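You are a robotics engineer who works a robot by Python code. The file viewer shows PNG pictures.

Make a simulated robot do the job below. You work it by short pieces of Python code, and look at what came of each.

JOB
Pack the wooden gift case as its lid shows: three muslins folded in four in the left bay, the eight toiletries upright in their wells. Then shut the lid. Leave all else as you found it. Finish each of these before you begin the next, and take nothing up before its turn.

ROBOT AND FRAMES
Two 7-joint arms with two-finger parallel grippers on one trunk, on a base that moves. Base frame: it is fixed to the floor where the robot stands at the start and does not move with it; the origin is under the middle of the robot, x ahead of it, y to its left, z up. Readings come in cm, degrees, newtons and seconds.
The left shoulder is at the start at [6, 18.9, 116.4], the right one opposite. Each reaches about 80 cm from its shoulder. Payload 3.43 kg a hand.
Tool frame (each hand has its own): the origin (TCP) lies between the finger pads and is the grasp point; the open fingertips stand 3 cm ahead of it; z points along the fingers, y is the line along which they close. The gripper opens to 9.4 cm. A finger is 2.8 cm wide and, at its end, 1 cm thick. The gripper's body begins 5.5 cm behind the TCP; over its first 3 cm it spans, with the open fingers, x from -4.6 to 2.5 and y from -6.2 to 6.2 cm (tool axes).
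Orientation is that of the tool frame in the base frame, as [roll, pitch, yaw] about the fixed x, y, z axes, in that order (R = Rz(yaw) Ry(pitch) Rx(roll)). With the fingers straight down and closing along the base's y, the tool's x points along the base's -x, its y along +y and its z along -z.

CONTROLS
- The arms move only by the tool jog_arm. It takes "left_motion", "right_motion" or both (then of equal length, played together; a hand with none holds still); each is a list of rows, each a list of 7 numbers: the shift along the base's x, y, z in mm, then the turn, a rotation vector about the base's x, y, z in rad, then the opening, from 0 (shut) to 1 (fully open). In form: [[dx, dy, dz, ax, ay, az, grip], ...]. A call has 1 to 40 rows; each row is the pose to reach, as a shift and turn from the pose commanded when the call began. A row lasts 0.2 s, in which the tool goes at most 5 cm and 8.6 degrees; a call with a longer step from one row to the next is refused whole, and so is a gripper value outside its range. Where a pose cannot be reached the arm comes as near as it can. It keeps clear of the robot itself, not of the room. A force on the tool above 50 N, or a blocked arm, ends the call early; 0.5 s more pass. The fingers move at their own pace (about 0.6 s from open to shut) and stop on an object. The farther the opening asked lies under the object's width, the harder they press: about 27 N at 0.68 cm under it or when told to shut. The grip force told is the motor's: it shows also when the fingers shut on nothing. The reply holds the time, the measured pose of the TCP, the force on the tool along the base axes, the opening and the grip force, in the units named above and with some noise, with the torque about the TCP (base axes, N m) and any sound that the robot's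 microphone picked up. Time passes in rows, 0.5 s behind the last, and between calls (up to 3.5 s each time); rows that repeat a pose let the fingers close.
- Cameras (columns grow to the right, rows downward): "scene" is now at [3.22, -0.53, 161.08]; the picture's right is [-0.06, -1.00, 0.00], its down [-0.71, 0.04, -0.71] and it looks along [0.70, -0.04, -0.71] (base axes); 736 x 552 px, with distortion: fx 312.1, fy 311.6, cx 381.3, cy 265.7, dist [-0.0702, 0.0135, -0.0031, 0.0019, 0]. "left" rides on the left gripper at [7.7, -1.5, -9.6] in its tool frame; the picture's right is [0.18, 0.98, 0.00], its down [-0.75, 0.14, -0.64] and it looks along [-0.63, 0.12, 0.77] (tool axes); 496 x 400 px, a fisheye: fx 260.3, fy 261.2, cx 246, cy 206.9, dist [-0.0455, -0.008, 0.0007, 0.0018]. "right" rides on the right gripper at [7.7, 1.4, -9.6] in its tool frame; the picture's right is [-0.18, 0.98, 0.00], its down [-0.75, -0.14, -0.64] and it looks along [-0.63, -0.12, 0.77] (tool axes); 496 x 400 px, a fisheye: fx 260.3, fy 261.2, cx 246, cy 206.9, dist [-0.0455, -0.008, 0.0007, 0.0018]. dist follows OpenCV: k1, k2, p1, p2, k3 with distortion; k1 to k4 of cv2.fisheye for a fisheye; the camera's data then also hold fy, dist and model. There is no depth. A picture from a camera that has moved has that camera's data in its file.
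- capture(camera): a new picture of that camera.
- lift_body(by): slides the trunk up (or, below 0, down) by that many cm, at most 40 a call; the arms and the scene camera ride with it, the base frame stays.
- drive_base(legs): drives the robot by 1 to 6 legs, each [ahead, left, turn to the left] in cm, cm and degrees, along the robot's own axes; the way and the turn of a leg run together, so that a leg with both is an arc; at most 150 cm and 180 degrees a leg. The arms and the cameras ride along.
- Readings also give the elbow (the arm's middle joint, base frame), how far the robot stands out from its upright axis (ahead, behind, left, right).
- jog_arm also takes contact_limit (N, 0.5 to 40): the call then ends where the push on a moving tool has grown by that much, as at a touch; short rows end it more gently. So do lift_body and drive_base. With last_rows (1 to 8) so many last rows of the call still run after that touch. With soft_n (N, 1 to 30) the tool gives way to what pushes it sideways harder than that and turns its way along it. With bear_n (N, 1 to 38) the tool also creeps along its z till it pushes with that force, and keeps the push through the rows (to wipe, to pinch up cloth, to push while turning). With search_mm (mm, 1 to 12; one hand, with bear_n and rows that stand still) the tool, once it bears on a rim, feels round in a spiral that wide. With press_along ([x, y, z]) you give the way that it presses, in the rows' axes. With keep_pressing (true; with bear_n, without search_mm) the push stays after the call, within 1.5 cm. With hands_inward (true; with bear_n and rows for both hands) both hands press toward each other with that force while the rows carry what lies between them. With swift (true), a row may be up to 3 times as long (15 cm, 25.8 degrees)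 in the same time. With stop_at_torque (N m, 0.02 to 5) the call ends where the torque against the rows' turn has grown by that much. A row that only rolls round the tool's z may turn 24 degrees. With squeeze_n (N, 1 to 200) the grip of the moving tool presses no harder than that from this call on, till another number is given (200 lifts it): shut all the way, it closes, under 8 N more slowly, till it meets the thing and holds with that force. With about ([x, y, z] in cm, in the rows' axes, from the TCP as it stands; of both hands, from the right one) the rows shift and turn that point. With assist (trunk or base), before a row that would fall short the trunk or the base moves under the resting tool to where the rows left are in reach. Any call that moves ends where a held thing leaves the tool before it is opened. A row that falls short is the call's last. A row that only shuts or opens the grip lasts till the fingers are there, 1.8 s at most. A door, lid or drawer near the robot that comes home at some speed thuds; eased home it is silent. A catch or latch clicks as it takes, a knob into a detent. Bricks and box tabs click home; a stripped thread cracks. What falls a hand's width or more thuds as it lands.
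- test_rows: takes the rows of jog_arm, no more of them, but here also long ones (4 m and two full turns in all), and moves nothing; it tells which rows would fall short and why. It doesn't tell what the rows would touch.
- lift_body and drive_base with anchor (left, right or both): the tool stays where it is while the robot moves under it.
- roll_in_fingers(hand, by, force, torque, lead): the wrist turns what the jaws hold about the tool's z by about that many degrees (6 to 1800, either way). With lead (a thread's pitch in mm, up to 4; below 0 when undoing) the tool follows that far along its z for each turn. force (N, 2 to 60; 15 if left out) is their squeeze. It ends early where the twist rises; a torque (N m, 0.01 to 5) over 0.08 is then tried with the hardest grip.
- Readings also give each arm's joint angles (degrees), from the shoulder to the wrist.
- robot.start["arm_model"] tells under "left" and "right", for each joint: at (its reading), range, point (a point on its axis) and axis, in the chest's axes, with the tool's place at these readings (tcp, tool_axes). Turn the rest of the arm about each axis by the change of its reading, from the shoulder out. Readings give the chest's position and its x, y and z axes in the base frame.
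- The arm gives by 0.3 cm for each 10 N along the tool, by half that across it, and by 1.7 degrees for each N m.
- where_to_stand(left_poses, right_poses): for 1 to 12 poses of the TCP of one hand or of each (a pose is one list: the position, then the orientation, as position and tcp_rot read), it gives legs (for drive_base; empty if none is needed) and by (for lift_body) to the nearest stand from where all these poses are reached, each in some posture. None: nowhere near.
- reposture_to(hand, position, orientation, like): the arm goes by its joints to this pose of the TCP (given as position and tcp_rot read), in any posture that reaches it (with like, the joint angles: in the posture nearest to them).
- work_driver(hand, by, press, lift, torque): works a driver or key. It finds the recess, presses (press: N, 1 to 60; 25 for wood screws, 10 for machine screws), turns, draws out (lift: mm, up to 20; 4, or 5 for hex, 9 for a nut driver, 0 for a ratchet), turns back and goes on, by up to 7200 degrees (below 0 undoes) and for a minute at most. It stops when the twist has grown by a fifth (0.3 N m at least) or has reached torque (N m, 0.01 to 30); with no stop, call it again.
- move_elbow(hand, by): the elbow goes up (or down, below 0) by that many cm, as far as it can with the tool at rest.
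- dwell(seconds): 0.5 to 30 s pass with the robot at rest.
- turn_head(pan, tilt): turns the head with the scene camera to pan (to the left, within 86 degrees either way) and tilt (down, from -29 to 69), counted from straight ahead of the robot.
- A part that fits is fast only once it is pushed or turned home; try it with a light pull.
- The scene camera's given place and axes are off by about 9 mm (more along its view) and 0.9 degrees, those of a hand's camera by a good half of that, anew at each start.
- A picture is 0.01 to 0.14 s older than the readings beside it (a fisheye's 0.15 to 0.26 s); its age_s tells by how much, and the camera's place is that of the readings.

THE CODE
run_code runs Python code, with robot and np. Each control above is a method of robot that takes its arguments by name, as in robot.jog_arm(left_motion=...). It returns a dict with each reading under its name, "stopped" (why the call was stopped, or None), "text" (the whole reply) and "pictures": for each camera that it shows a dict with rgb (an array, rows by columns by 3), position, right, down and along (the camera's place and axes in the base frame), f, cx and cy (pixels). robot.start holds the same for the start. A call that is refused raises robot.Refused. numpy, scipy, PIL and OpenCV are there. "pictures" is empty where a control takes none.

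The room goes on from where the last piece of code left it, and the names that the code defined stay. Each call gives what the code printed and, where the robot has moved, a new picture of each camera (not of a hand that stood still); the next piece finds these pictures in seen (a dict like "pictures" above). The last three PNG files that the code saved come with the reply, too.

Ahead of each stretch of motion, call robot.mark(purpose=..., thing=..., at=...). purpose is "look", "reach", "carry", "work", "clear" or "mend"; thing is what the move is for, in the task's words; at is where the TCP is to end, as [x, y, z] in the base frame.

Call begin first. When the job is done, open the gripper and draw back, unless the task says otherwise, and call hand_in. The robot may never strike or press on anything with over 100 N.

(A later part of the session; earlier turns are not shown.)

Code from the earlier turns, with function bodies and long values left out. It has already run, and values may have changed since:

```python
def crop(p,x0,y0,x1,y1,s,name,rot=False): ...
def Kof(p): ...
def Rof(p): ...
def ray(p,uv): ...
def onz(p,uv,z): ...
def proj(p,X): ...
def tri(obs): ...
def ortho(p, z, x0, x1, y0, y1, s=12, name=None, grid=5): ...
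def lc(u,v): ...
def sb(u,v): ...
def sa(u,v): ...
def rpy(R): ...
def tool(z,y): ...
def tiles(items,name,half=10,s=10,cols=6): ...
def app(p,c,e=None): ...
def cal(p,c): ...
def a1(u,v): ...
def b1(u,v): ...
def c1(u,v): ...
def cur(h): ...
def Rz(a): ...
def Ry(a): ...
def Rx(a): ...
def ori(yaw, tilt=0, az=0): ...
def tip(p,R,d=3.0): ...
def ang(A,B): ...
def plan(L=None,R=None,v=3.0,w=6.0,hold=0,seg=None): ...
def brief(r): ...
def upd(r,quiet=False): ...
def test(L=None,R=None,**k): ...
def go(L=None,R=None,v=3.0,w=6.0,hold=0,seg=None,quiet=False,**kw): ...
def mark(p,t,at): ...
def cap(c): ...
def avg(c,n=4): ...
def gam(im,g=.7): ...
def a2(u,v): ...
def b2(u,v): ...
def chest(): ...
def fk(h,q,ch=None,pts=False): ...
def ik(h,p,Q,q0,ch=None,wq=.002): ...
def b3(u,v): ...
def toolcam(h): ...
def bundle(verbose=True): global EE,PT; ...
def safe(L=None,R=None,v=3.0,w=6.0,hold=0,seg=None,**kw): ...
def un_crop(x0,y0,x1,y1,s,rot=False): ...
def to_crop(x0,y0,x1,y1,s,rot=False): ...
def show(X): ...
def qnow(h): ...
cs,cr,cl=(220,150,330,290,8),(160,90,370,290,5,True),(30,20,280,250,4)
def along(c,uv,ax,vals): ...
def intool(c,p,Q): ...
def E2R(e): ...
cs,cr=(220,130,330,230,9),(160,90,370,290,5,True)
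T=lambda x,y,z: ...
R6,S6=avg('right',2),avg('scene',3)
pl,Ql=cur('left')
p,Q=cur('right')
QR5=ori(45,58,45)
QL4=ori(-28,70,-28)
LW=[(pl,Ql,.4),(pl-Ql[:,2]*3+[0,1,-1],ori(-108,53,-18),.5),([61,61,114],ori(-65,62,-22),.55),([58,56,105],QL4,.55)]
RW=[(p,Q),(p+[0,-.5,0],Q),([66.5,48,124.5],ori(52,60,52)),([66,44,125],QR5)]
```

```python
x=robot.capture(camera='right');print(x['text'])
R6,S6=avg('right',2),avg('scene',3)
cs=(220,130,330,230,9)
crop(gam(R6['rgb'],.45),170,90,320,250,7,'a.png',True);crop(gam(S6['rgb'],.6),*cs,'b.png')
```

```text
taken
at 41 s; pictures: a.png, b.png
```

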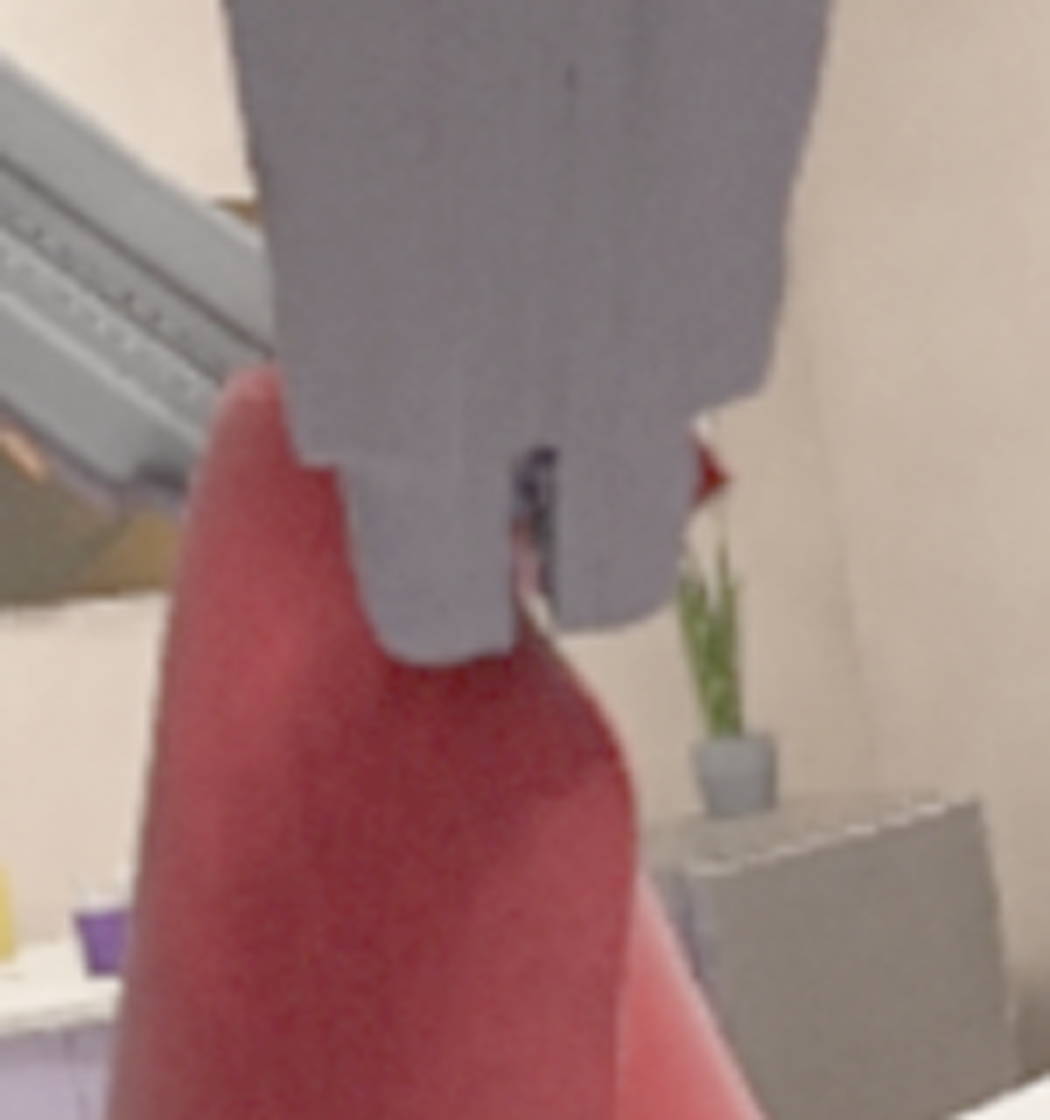

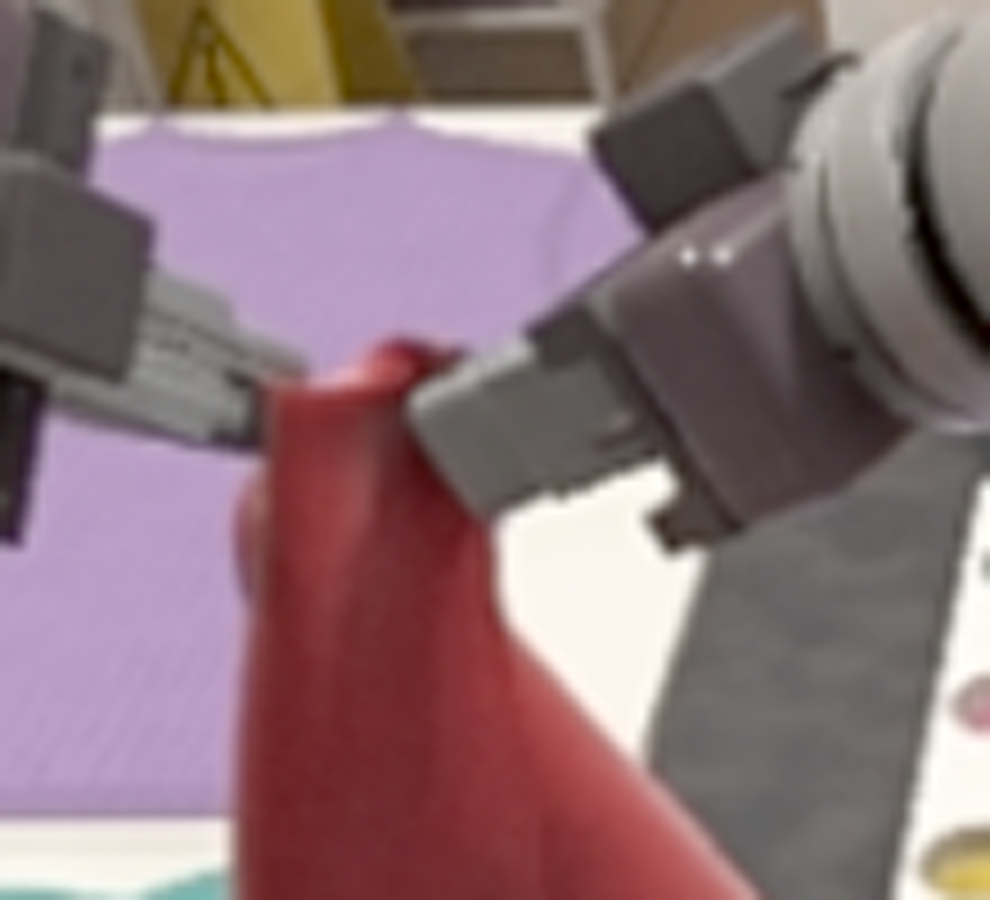

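```python
mark("reach","red muslin",[58,56,105])
r=safe(L=LW,R=RW,seg=[2,2,6,6])
L7,R7,S7=avg('left'),avg('right'),avg('scene')
cs,cr,cl=(285,145,415,305,7),(130,0,370,200,4.5,True),(100,20,380,290,4,True)
crop(gam(S7['rgb'],.6),*cs,'a.png');crop(gam(R7['rgb'],.55),*cr[:5],'b.png',True);crop(gam(L7['rgb'],.5),*cl[:5],'c.png',True)
```

```text
left [57.96, 56.06, 104.89] [-179.3, 69.6, 152.6] F [0.5, 0.1, 0.0] w 5.07 0.0 q [11.4, -11.6, 44.1, 121.6, 130.4, 50.9, -159.0]
right [66.12, 43.84, 125.18] [179.8, 58.4, -135.4] F [-0.3, 0.1, -0.4] w 0.18 17.5 q [-14.0, -8.6, 43.3, 59.6, 43.4, 40.0, -53.4]
t 44.8 base [12.01, 41.62, -0.2] stopped None ["left joints allow a turn about the tool's z of: [10.0, -330.0]", "right joints allow a turn about the tool's z of: [230.0, -120.0]", 'stops so far: 1, the hardest at 50 N']
at 45 s; pictures: scene, right, left, a.png, b.png, c.png
```

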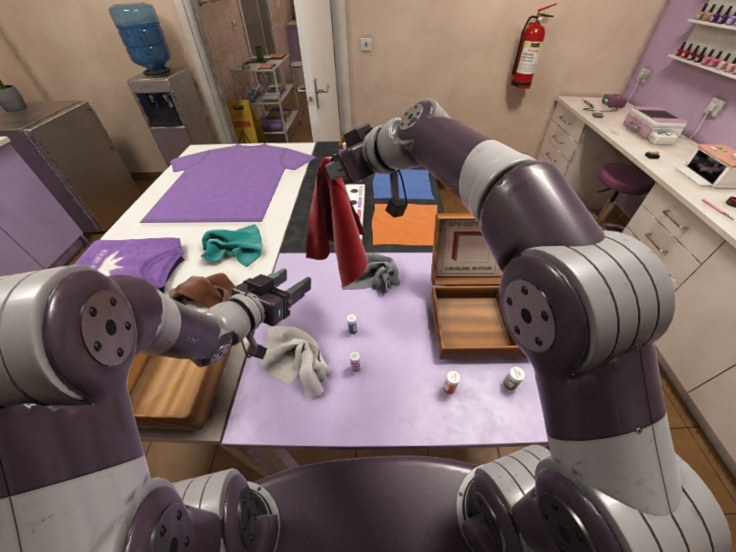

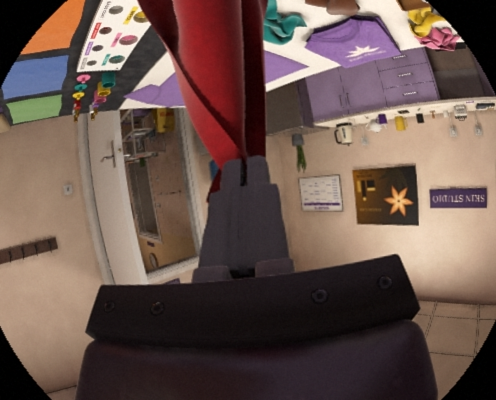

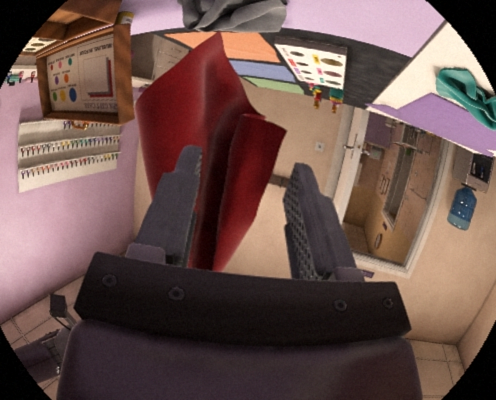

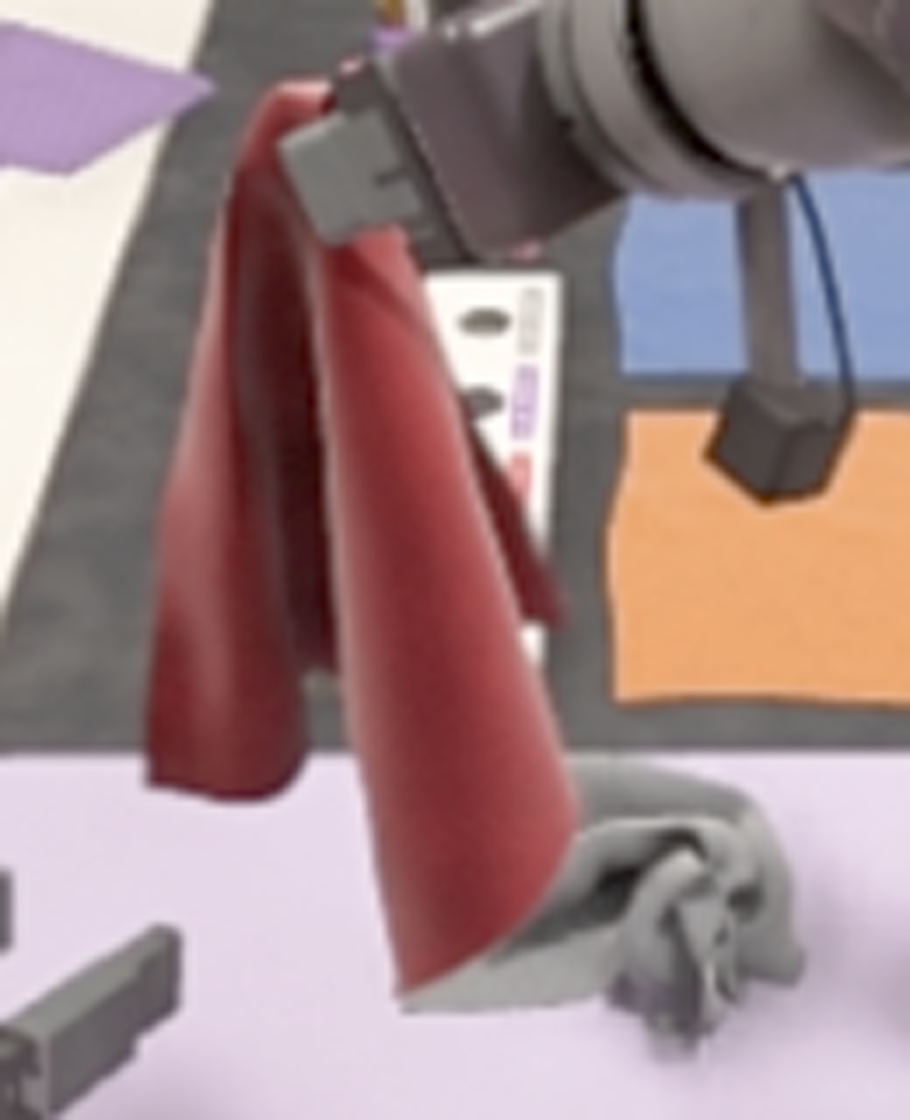

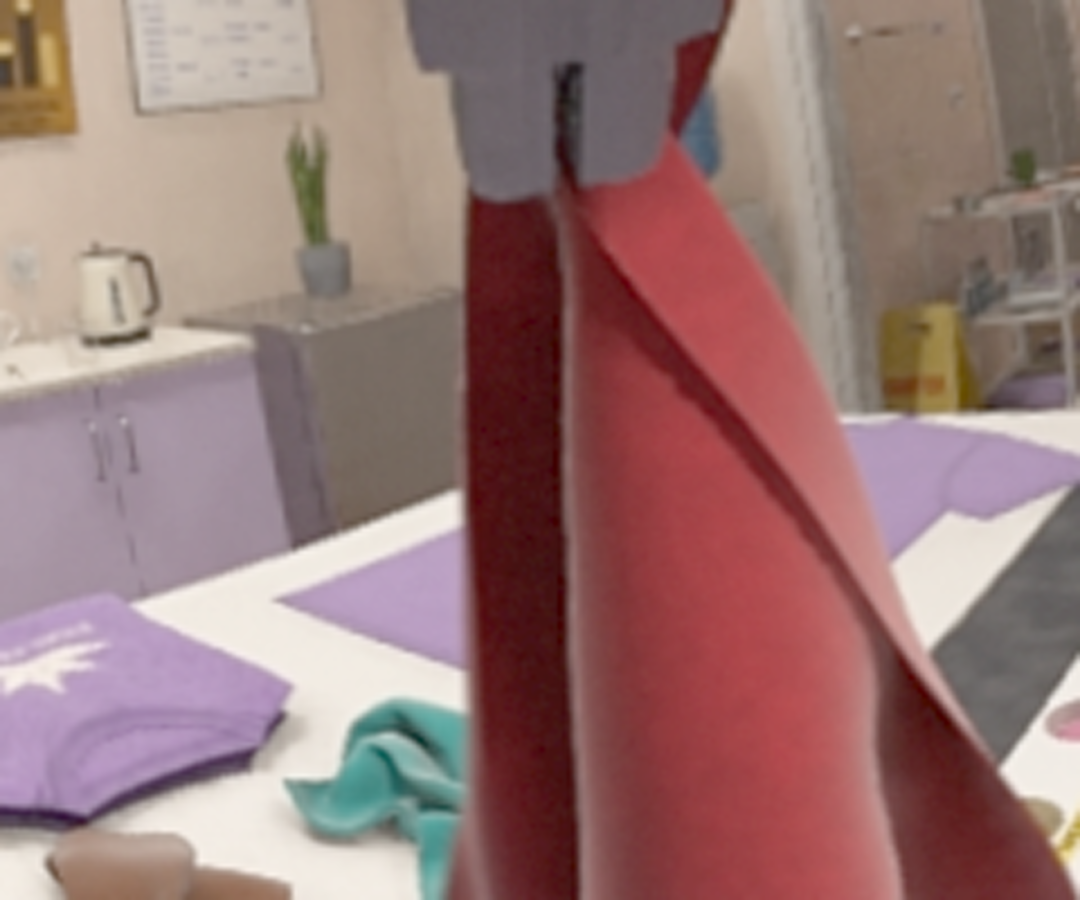

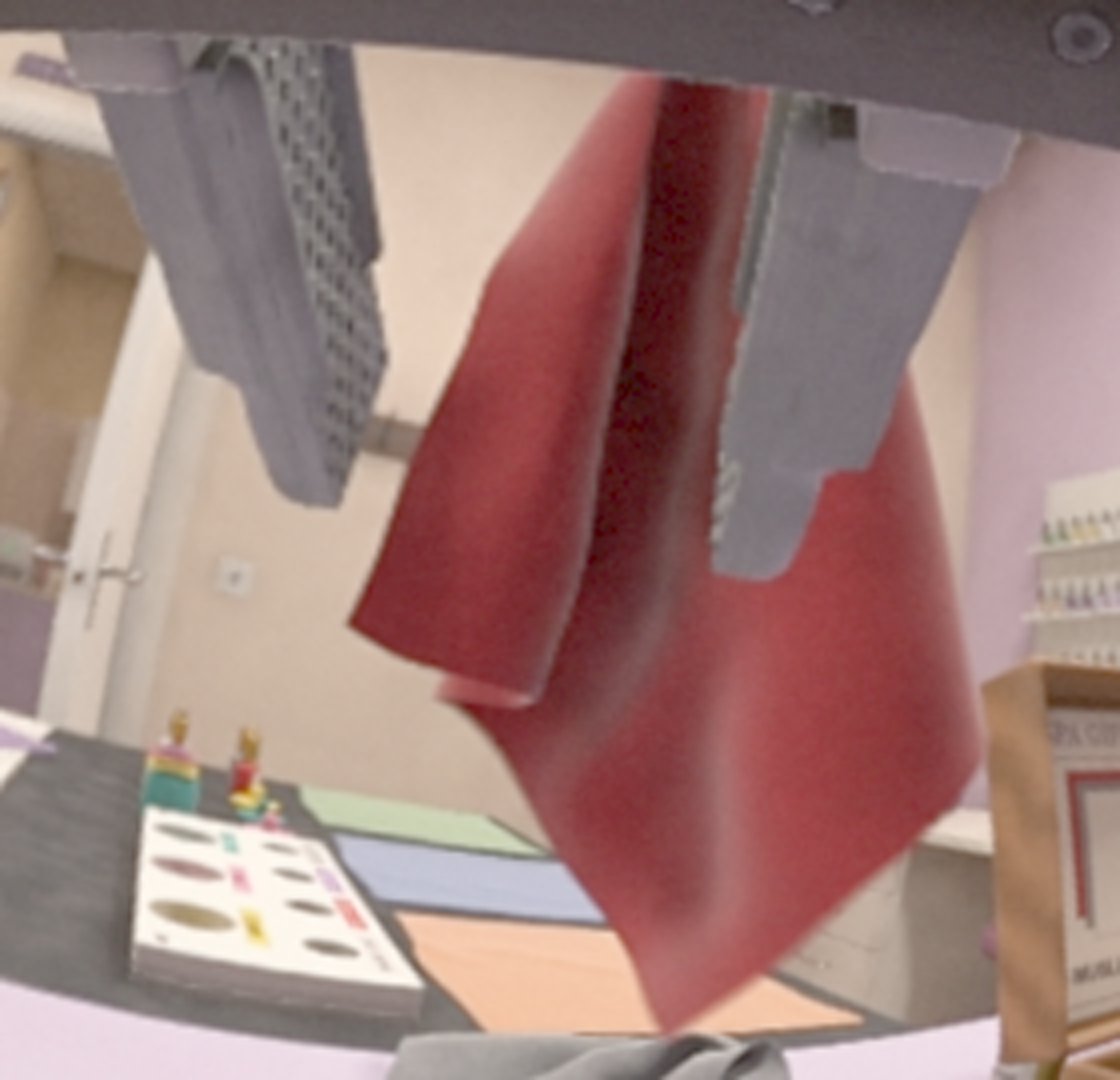

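```python
cL4,cR4,cS4=cal(L7,'L'),cal(R7,'R'),cal(S7,'S')
fs,fr,fl=un_crop(*cs),un_crop(*cr),un_crop(*cl);ts,tr,tl=to_crop(*cs),to_crop(*cr),to_crop(*cl)
p,Q=cur('left')
for nm,a,b in (('D',(147,784),(349,625)),('C',(400,995),(668,1035)),('tube',(280,795),(530,704)),('edgeD',(160,515),(490,275)),('lobe',(580,820),(982,760))):
    X,e=tri([(cS4,fs(*a)),(cL4,fl(*b))]);print(nm,e,'tool',(Q.T@(X-p)).round(1));show(X)
pr_,Qr_=cur('right');print(pr_+2.5*Qr_[:,2])
along(cS4,fs(562,628),2,(99,102,105))
```

```text
D [array([-1.3, -0.6]), array([-2.9, -2.4])] tool [-0.4  4.1 11.8]
[ 69.8  54.4 101.1] S [138. 780.] R [ 473. 1019.] L [361. 634.]
C [array([-0. , -0.1]), array([-0.1, -0.1])] tool [ 7.2 -4.5 16.1]
[66.9 46.2 92.6] S [400. 995.] R [ 716. 1324.] L [ 668. 1035.]
tube [array([-0.6, -0.4]), array([-1.4, -1.3])] tool [-0.3  0.1 14.2]
[ 69.8  49.8 100.2] S [276. 792.] R [ 629. 1096.] L [536. 709.]
edgeD [array([-0.7, -0.3]), array([-1.2, -1. ])] tool [-10.4   3.1  10.8]
[ 71.5  52.3 110.9] S [155. 513.] R [512. 724.] L [495. 279.]
lobe [array([2., 3.]), array([5.2, 5. ])] tool [ -1.3 -11.1  15.8]
[ 66.2  39.  100.6] S [594. 841.] R [ 998. 1306.] L [961. 740.]
[ 67.62999274  45.34131115 123.87004322]
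[79.3 39.6 99. ] S [562. 628.] R [1175.  948.] L [679. 752.]
[ 75.7  39.6 102. ] S [562. 628.] R [1146.  970.] L [749. 677.]
[ 72.   39.7 105. ] S [562. 628.] R [1106.  999.] L [829. 586.]
at 45 s; pictures: none, as the robot has not moved
```

```python
D=np.array([69.8,54.4,101.1]);G=pr_+2.5*Qr_[:,2]
res=[]
for gx in (68,74):
 for gy in (38,46):
  br=None
  for ar in (50,56,62,68,74):
    Q=ori(ar,58,ar);q,e=ik('right',np.array([gx,gy,124.])-2.5*Q[:,2],Q,qnow('right'))
    if e<.05 and q[5]<54.5: br=(ar,q)
  if br is None: continue
  Dn=np.array([gx,gy,124.])+Rz(br[0]-45)@(D-G)
  for t in (60,72):
    bl=None
    for al in (-30,-38,-46,-54,-62):
      Q=ori(al,t,al);q,e=ik('left',tip(Dn,Q,6),Q,qnow('left'))
      if e<.05 and q[5]<54.5 and q[6]>-170: bl=(al,q)
    print(gx,gy,t,br,Dn.round(1),bl, None if bl is None else -90+br[0]-45-bl[0])
```

```text
68 46 60 (56, array([-10.,  -0.,  41.,  52.,  50.,  53., -65.])) [ 68.4  55.3 101.2] (-46, array([  18.,   12.,   28.,  100.,   88.,   51., -133.])) -33
68 46 72 (56, array([-10.,  -0.,  41.,  52.,  50.,  53., -65.])) [ 68.4  55.3 101.2] None None
74 46 60 (50, array([-11.,  14.,  32.,  43.,  44.,  50., -56.])) [ 75.4  55.2 101.2] (-46, array([  15.,   25.,   22.,   86.,   84.,   50., -123.])) -39
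74 46 72 (50, array([-11.,  14.,  32.,  43.,  44.,  50., -56.])) [ 75.4  55.2 101.2] (-38, array([  15.,   20.,   33.,   91.,  111.,   54., -145.])) -47
at 45 s; pictures: none, as the robot has not moved
```

```python
QR6=ori(56,58,56)@Rz(-25);Gn=np.array([68.,46,124.])
Dn=Gn+Rz(25)@(D-G);print(Dn)
QL5=ori(-44,60,-44)
pl5=tip(Dn+[0,-1,1],QL5,9)
print(ik('left',pl5,QL5,qnow('left')))
mark("reach","red muslin",pl5)
r=safe(L=[(pl5,QL5,.55)],R=[(Gn-2.5*QR6[:,2],QR6)],v=2,w=3.5,hold=1)
L7,S7=avg('left'),avg('scene')
cs,cl=(265,145,395,305,7),(100,20,380,290,4,True)
crop(gam(S7['rgb'],.6),*cs,'a.png');crop(gam(L7['rgb'],.5),*cl[:5],'c.png',True)
```

```text
[ 66.13832714  55.12704495 101.22995678]
(array([  21.,    2.,   29.,  109.,   87.,   52., -132.]), 0.0)
left [60.52, 59.57, 106.77] [179.5, 59.9, 135.4] F [0.2, -0.3, -0.1] w 5.07 0.0 q [21.2, 1.0, 30.5, 108.6, 87.1, 51.6, -132.5]
right [66.72, 44.22, 125.3] [-145.6, 50.3, -82.7] F [0.0, -0.3, -0.2] w 0.18 16.4 q [-10.4, -2.1, 42.7, 51.4, 50.3, 52.2, -89.9]
t 47.8 base [12.01, 41.62, -0.2] stopped None ["left joints allow a turn about the tool's z of: [40.0, -310.0]", "right joints allow a turn about the tool's z of: [270.0, -80.0]", 'stops so far: 1, the hardest at 50 N']
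at 48 s; pictures: scene, right, left, a.png, c.png
```

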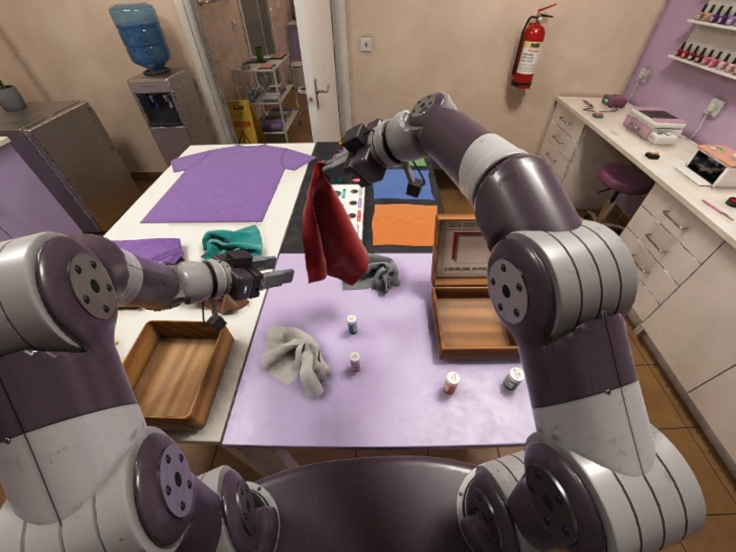

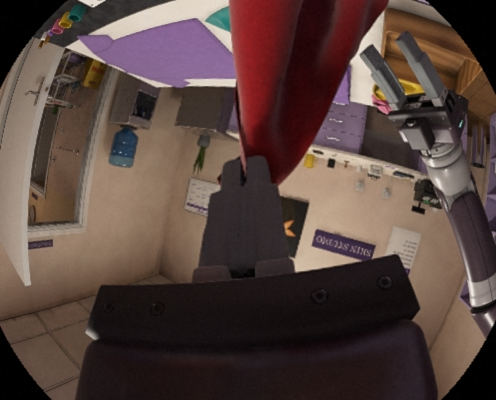

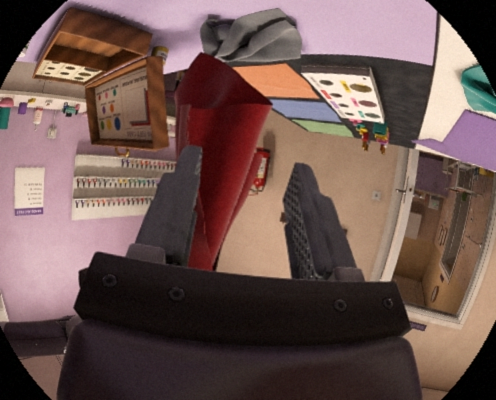

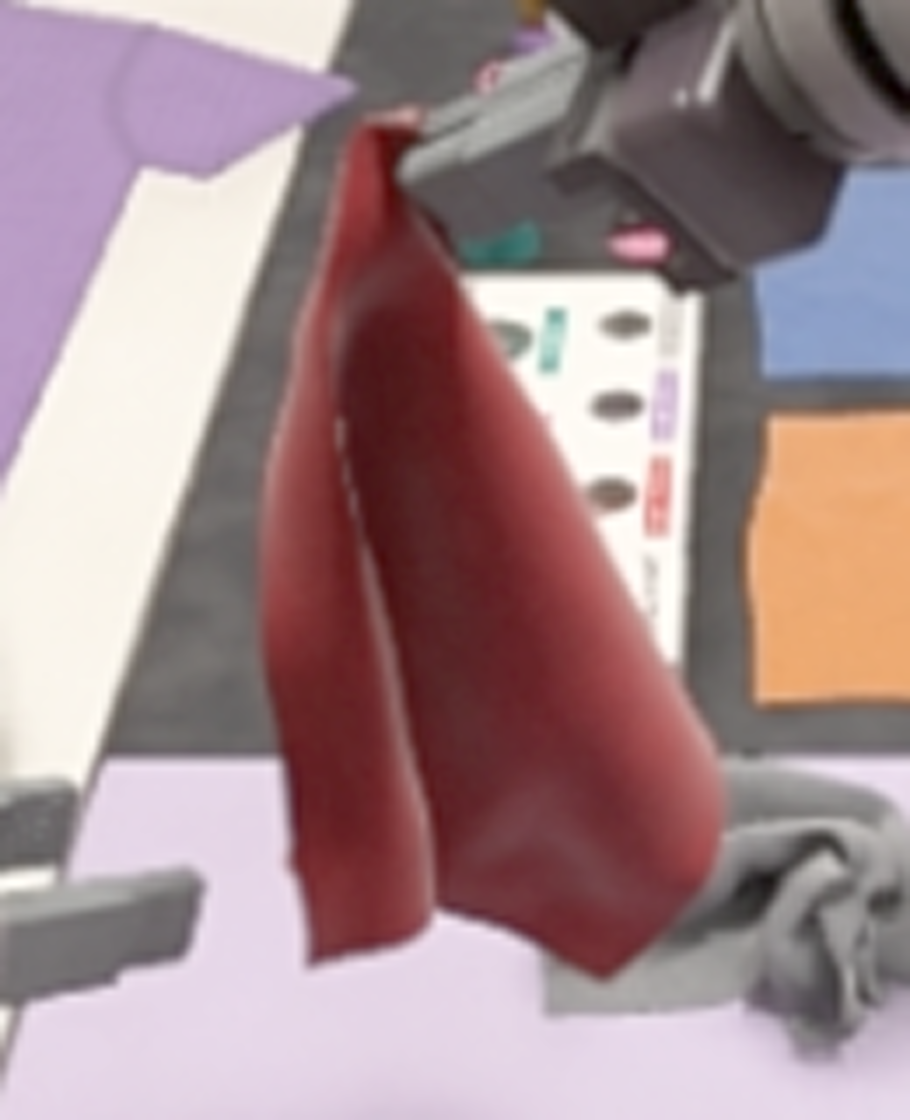

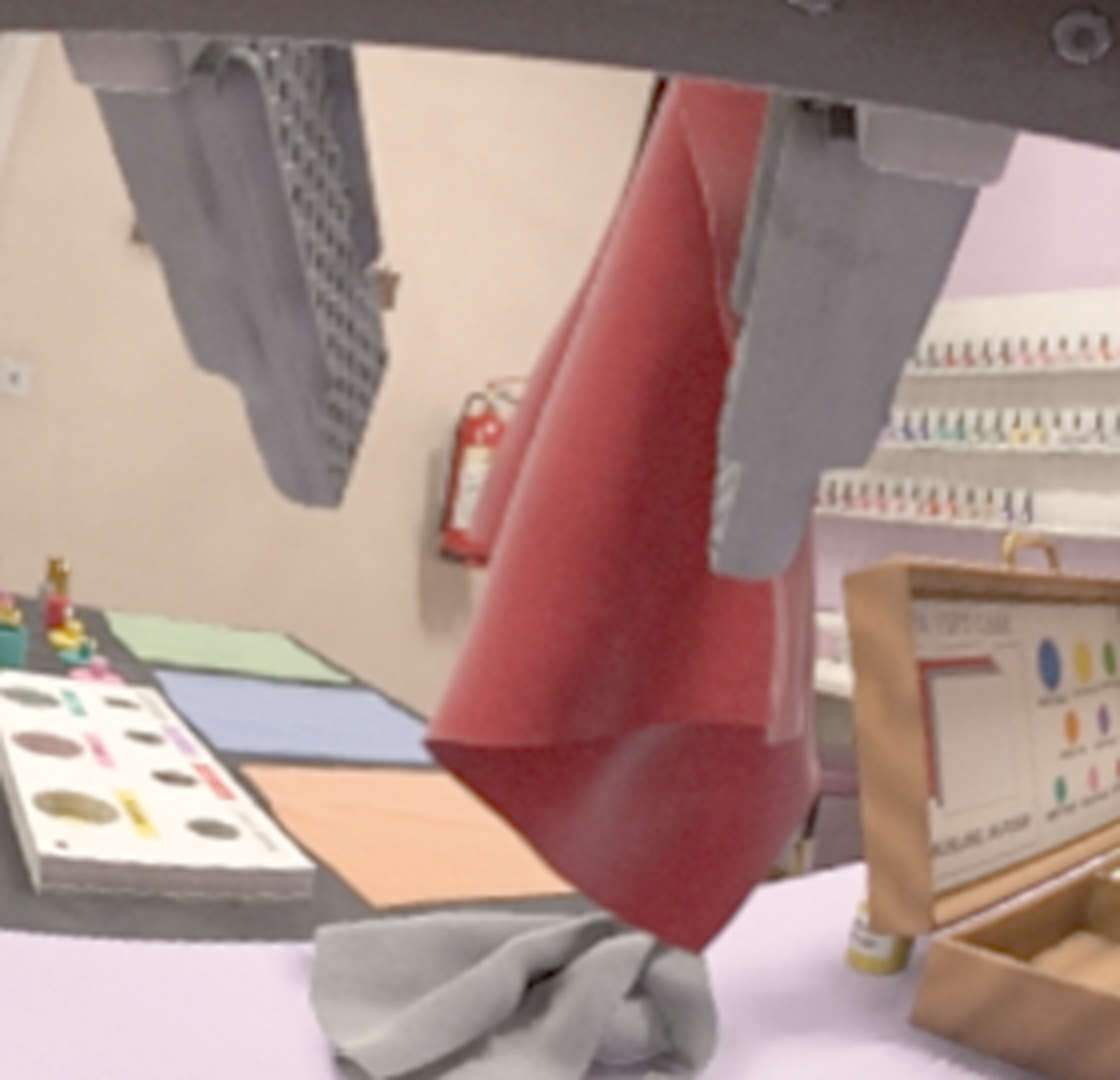

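```python
L7,S7=avg('left'),avg('scene')
crop(gam(S7['rgb'],.6),*cs,'a.png');crop(gam(L7['rgb'],.5),*cl[:5],'c.png',True)
cL4,cS4=cal(L7,'L'),cal(S7,'S')
fs,fl=un_crop(*cs),un_crop(*cl);ts,tl=to_crop(*cs),to_crop(*cl)
p,Q=cur('left')
for nm,a,b in (('D',(308,967),(768,742)),('C',(605,982),(697,952)),('tube',(430,925),(808,730))):
    X,e=tri([(cS4,fs(*a)),(cL4,fl(*b))]);print(nm,e,'tool',(Q.T@(X-p)).round(1));show(X)
```

```text
D [array([-0. , -0.1]), array([-0.3, -0.4])] tool [ 2.1 -4.4  7.4]
[ 61.3  52.7 101.2] S [308. 966.] R [ 258. 1207.] L [769. 744.]
C [array([-0.2, -0.9]), array([-1.1, -1.6])] tool [ 4.5 -5.8 21.8]
[68.4 43.9 91.9] S [603. 976.] R [ 830. 1318.] L [702. 958.]
tube [array([0.1, 0.1]), array([0.2, 0.2])] tool [ 0.5 -5.8 11. ]
[ 63.1  49.  100.8] S [430. 926.] R [ 452. 1254.] L [807. 729.]
at 50 s; pictures: a.png, c.png
```

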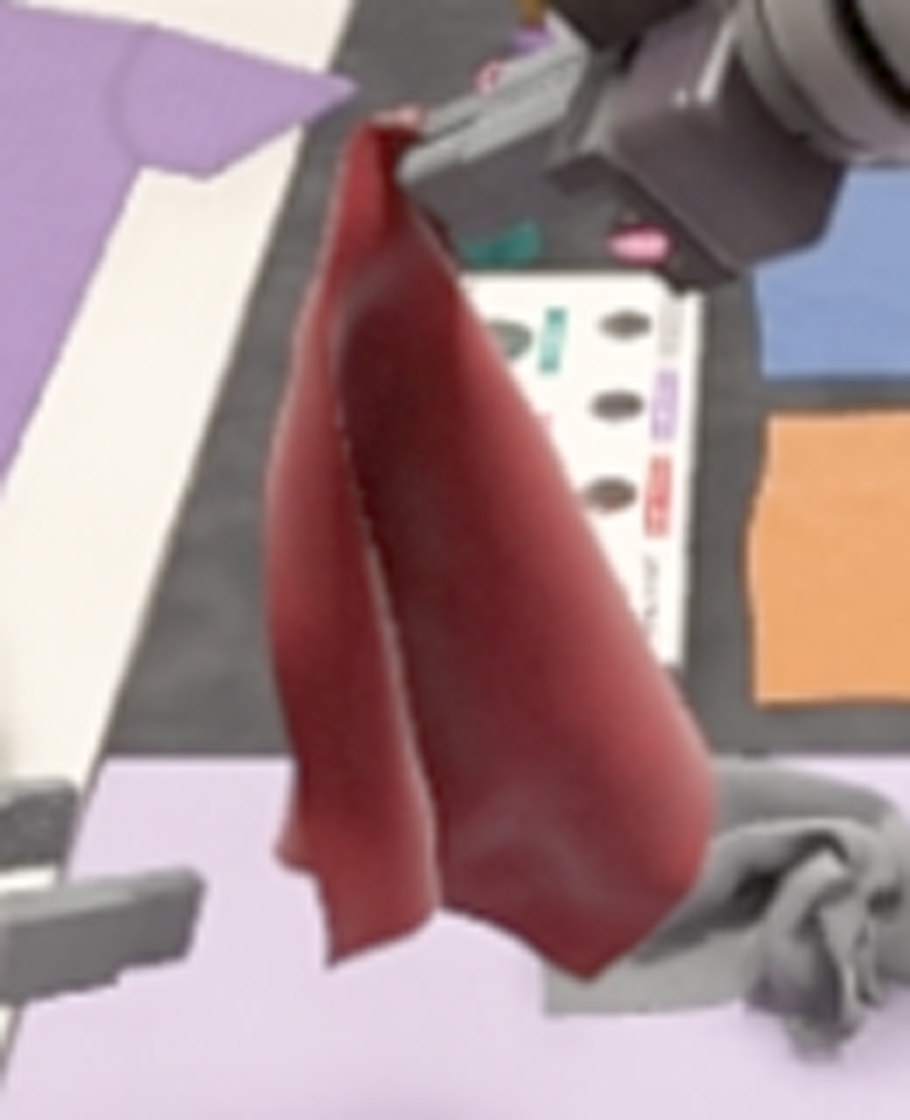

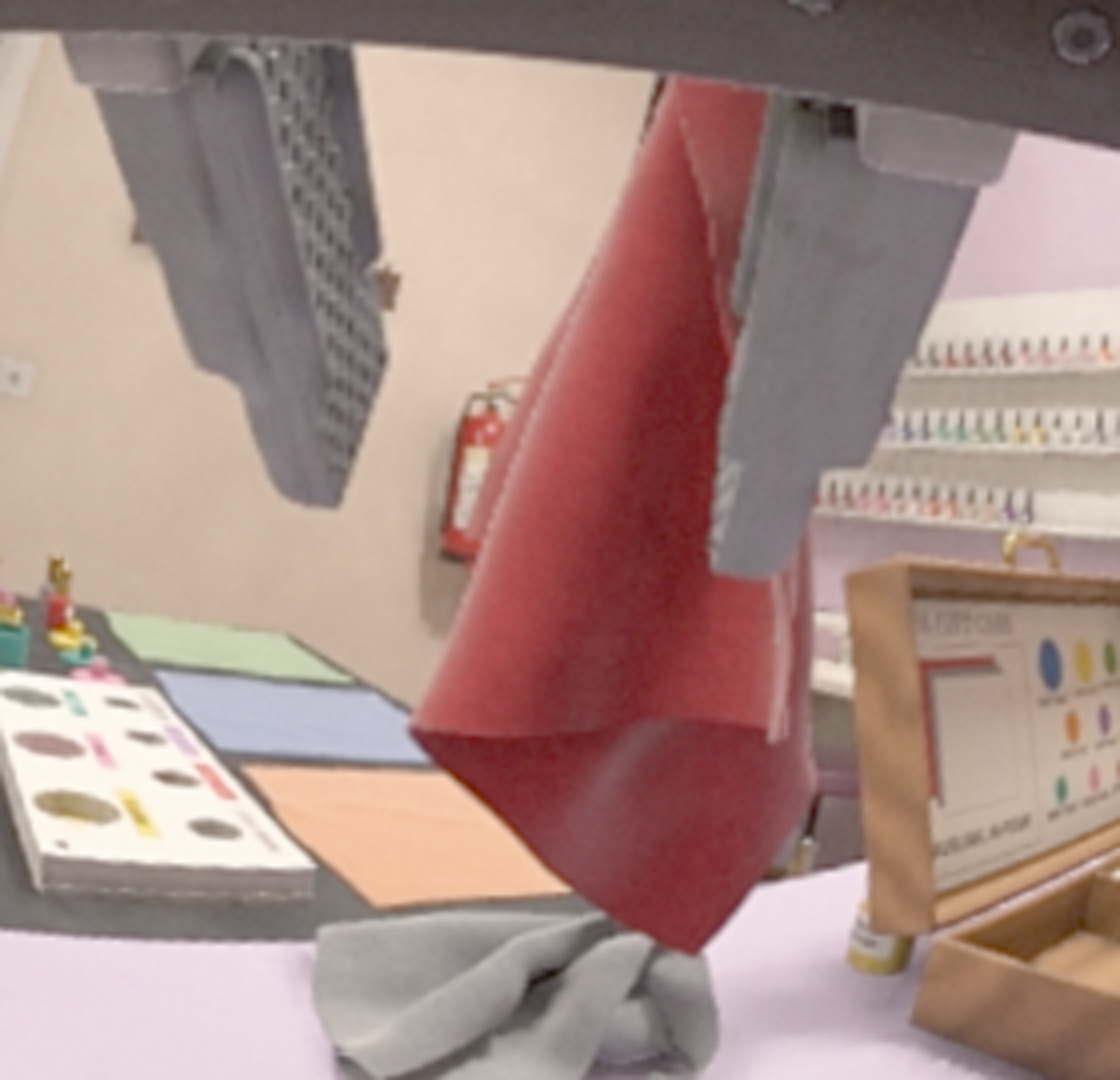

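```python
A=[robot.capture(camera='scene')['pictures']['scene'] for i in range(2)]
L7=avg('left',2);S7=avg('scene',2)
crop(gam(S7['rgb'],.6),*cs,'a.png');crop(gam(L7['rgb'],.5),*cl[:5],'c.png',True)
cL4,cS4=cal(L7,'L'),cal(S7,'S')
```

```text
at 50 s; pictures: a.png, c.png
```

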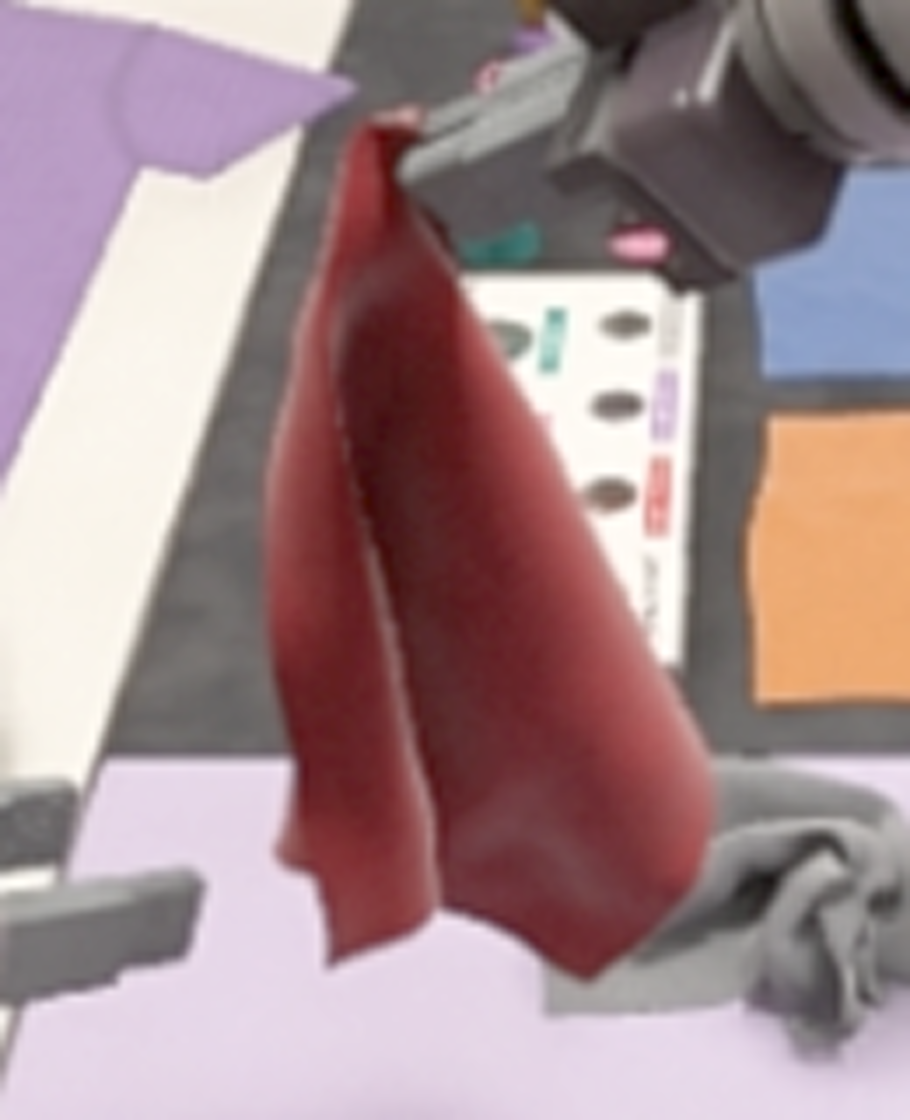

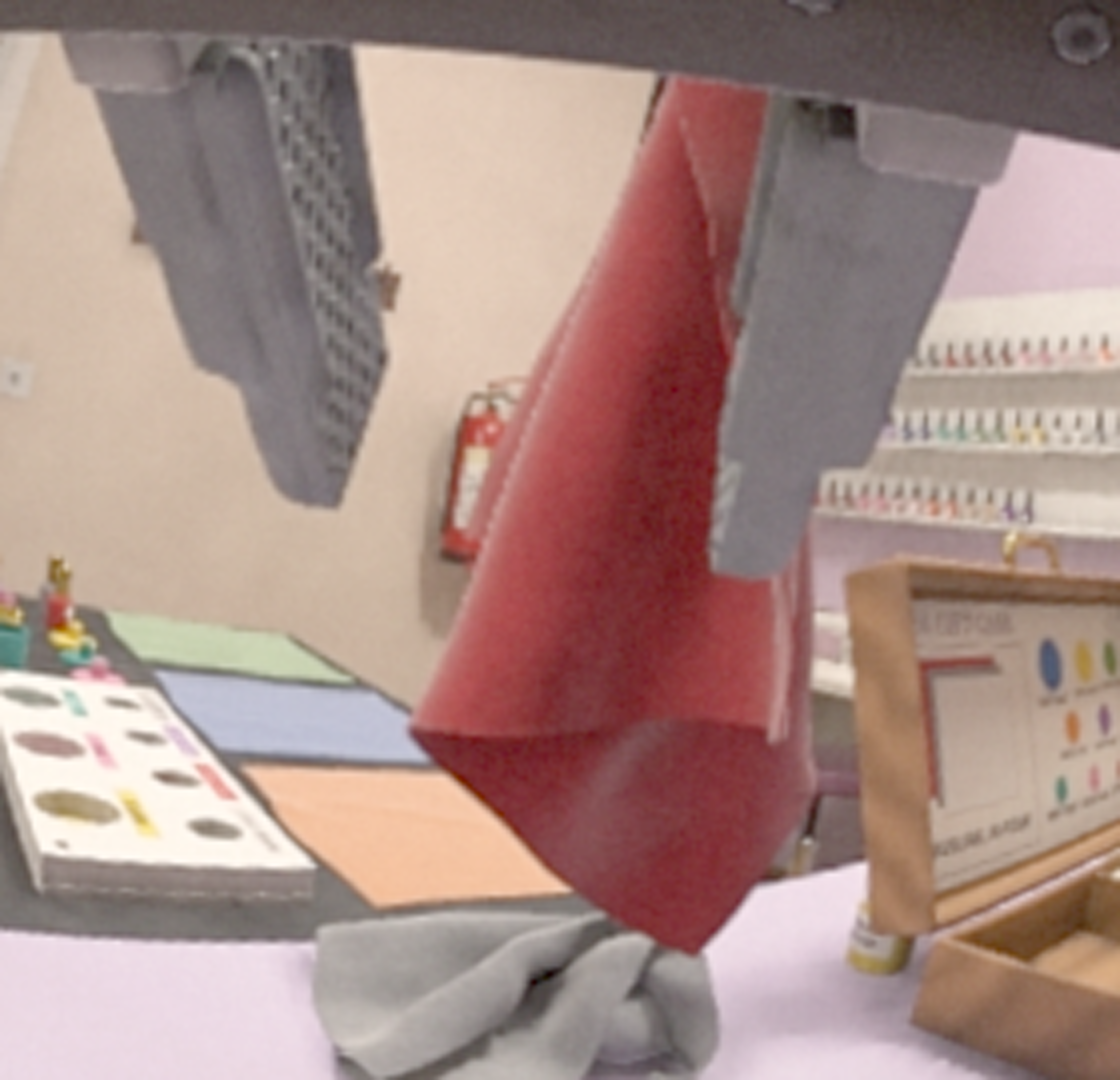

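```python
p,Q=cur('left')
D,e=tri([(cS4,fs(330,968)),(cL4,fl(770,743))]);Tb,e2=tri([(cS4,fs(438,905)),(cL4,fl(803,730))])
print(D,e,Q.T@(D-p),Tb,e2,Q.T@(Tb-p))
u=(Tb-D)/np.linalg.norm(Tb-D)
tg=D+2.9*u+np.array([0.2,0,1.5])
QL6=ori(-47,60,-47)
mark("reach","red muslin",tip(tg,QL6))
r=safe(L=[(tip(tg,QL6,7.5),QL6,.42),(tip(tg,QL6),QL6,.4)],v=[2,1.5])
L7=avg('left',2);S7=avg('scene',2)
crop(gam(S7['rgb'],.6),*cs,'a.png');crop(gam(L7['rgb'],.5),*cl[:5],'c.png',True)
```

```text
[ 61.56  52.1  101.  ] [array([-0.2, -0.7]), array([-1.3, -1.7])] [ 1.99008585 -4.65886265  8.03180908] [ 63.64  48.65 100.86] [array([0.4, 1. ]), array([1.7, 2.2])] [ 0.15358887 -5.68491905 11.47026617]
left [61.47, 51.54, 103.79] [-179.6, 60.2, 133.0] F [0.3, 0.0, 0.3] w 3.87 0.1 q [7.6, 1.8, 36.5, 106.7, 100.2, 46.0, -139.3]
right [66.76, 44.24, 125.32] [-145.7, 50.3, -82.4] F [-0.2, 0.1, -0.5] w 0.18 17.0 q [-10.3, -1.7, 42.5, 51.1, 50.4, 52.7, -90.1]
t 52.1 base [12.01, 41.62, -0.2] stopped None ["left joints allow a turn about the tool's z of: [40.0, -320.0]", 'stops so far: 1, the hardest at 50 N']
at 52 s; pictures: scene, left, a.png, c.png
```

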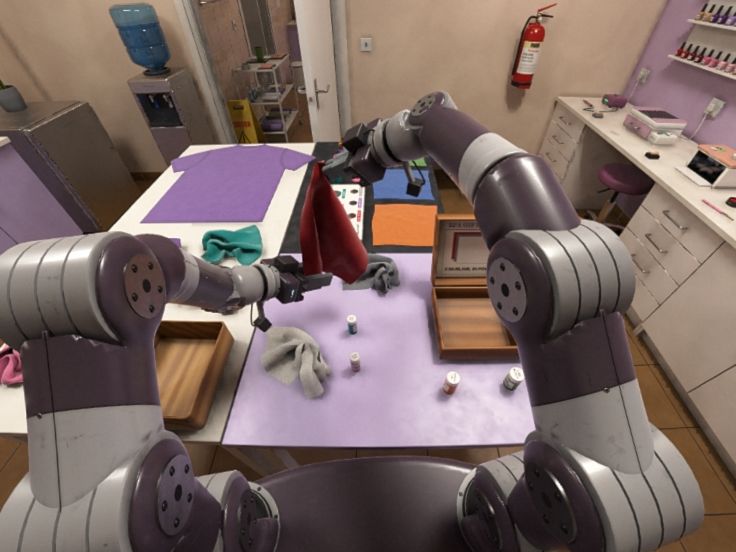

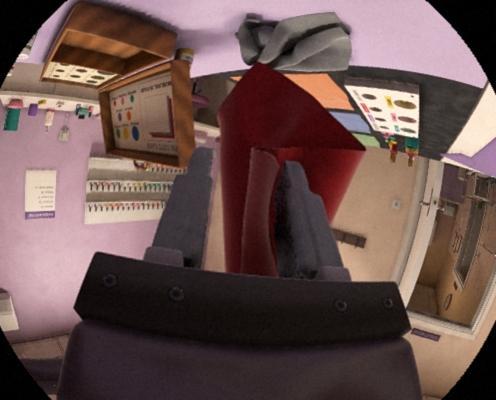

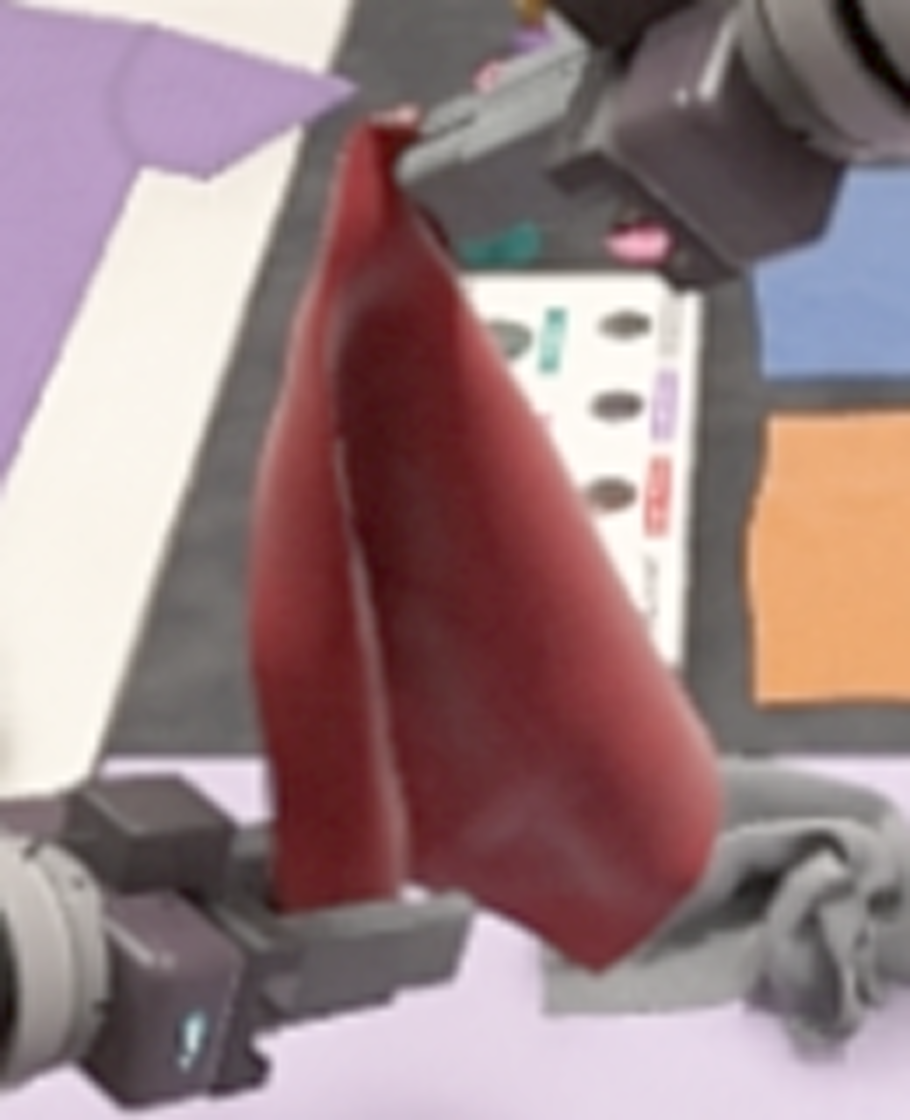

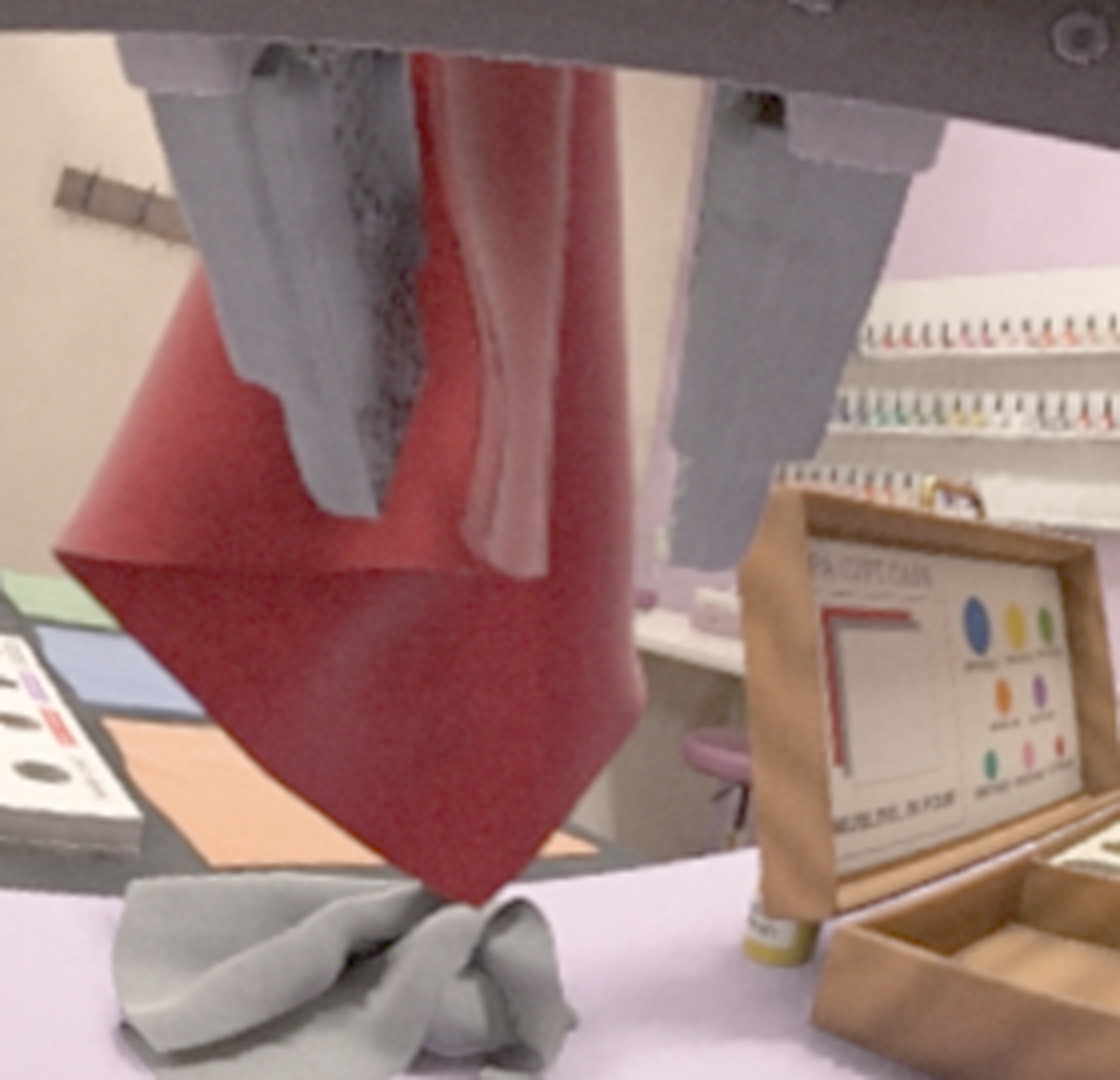

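```python
p,Q=cur('left')
mark("reach","red muslin",p)
r=safe(L=[(p+Q@np.array([0,.3,0]),Q,0.)],seg=[2],hold=2)
def hq(h,th,ph): return Ry(-th)@Rx(ph)@ori(-90 if h=='left' else 90)
QLs,QRs=hq('left',28,10),hq('right',28,28)
gl,gr=np.array([63,53.,114]),np.array([63,32.,113.])
print(ik('left',tip(gl,QLs,2),QLs,np.array([0,10,20,80,0,40,-90.])),ik('right',tip(gr,QRs,2.3),QRs,np.array([0,10,20,80,0,40,-90.])))
LW=[(tip(gl,QLs,2),QLs)];RW=[(tip(gr,QRs,2.3),QRs)]
test(L=LW,R=RW,w=6.5)
print(ang(QLs,Q),ang(QRs,cur('right')[1]))
```

```text
left [61.69, 51.73, 103.83] [-179.4, 60.1, 133.3] F [0.3, 0.1, 0.0] w 0.18 27.1 q [7.9, 2.2, 36.2, 106.3, 99.6, 46.0, -138.6]
right [66.82, 44.21, 125.31] [-145.8, 50.3, -82.4] F [-0.3, -0.1, -0.3] w 0.18 16.8 q [-10.3, -1.7, 42.5, 51.1, 50.4, 52.7, -90.1]
t 53.5 base [12.01, 41.62, -0.2] stopped None ["left joints allow a turn about the tool's z of: [50.0, -320.0]", 'stops so far: 1, the hardest at 50 N']
(array([-18.,   1.,  20.,  84., -23.,  53., -59.]), 0.0) (array([   2.,   -2.,   26.,   86.,   39.,   50., -120.]), 0.0)
13 rows: every row is in reach
75.74062666564245 27.222915470122064
at 54 s; pictures: scene, left
```

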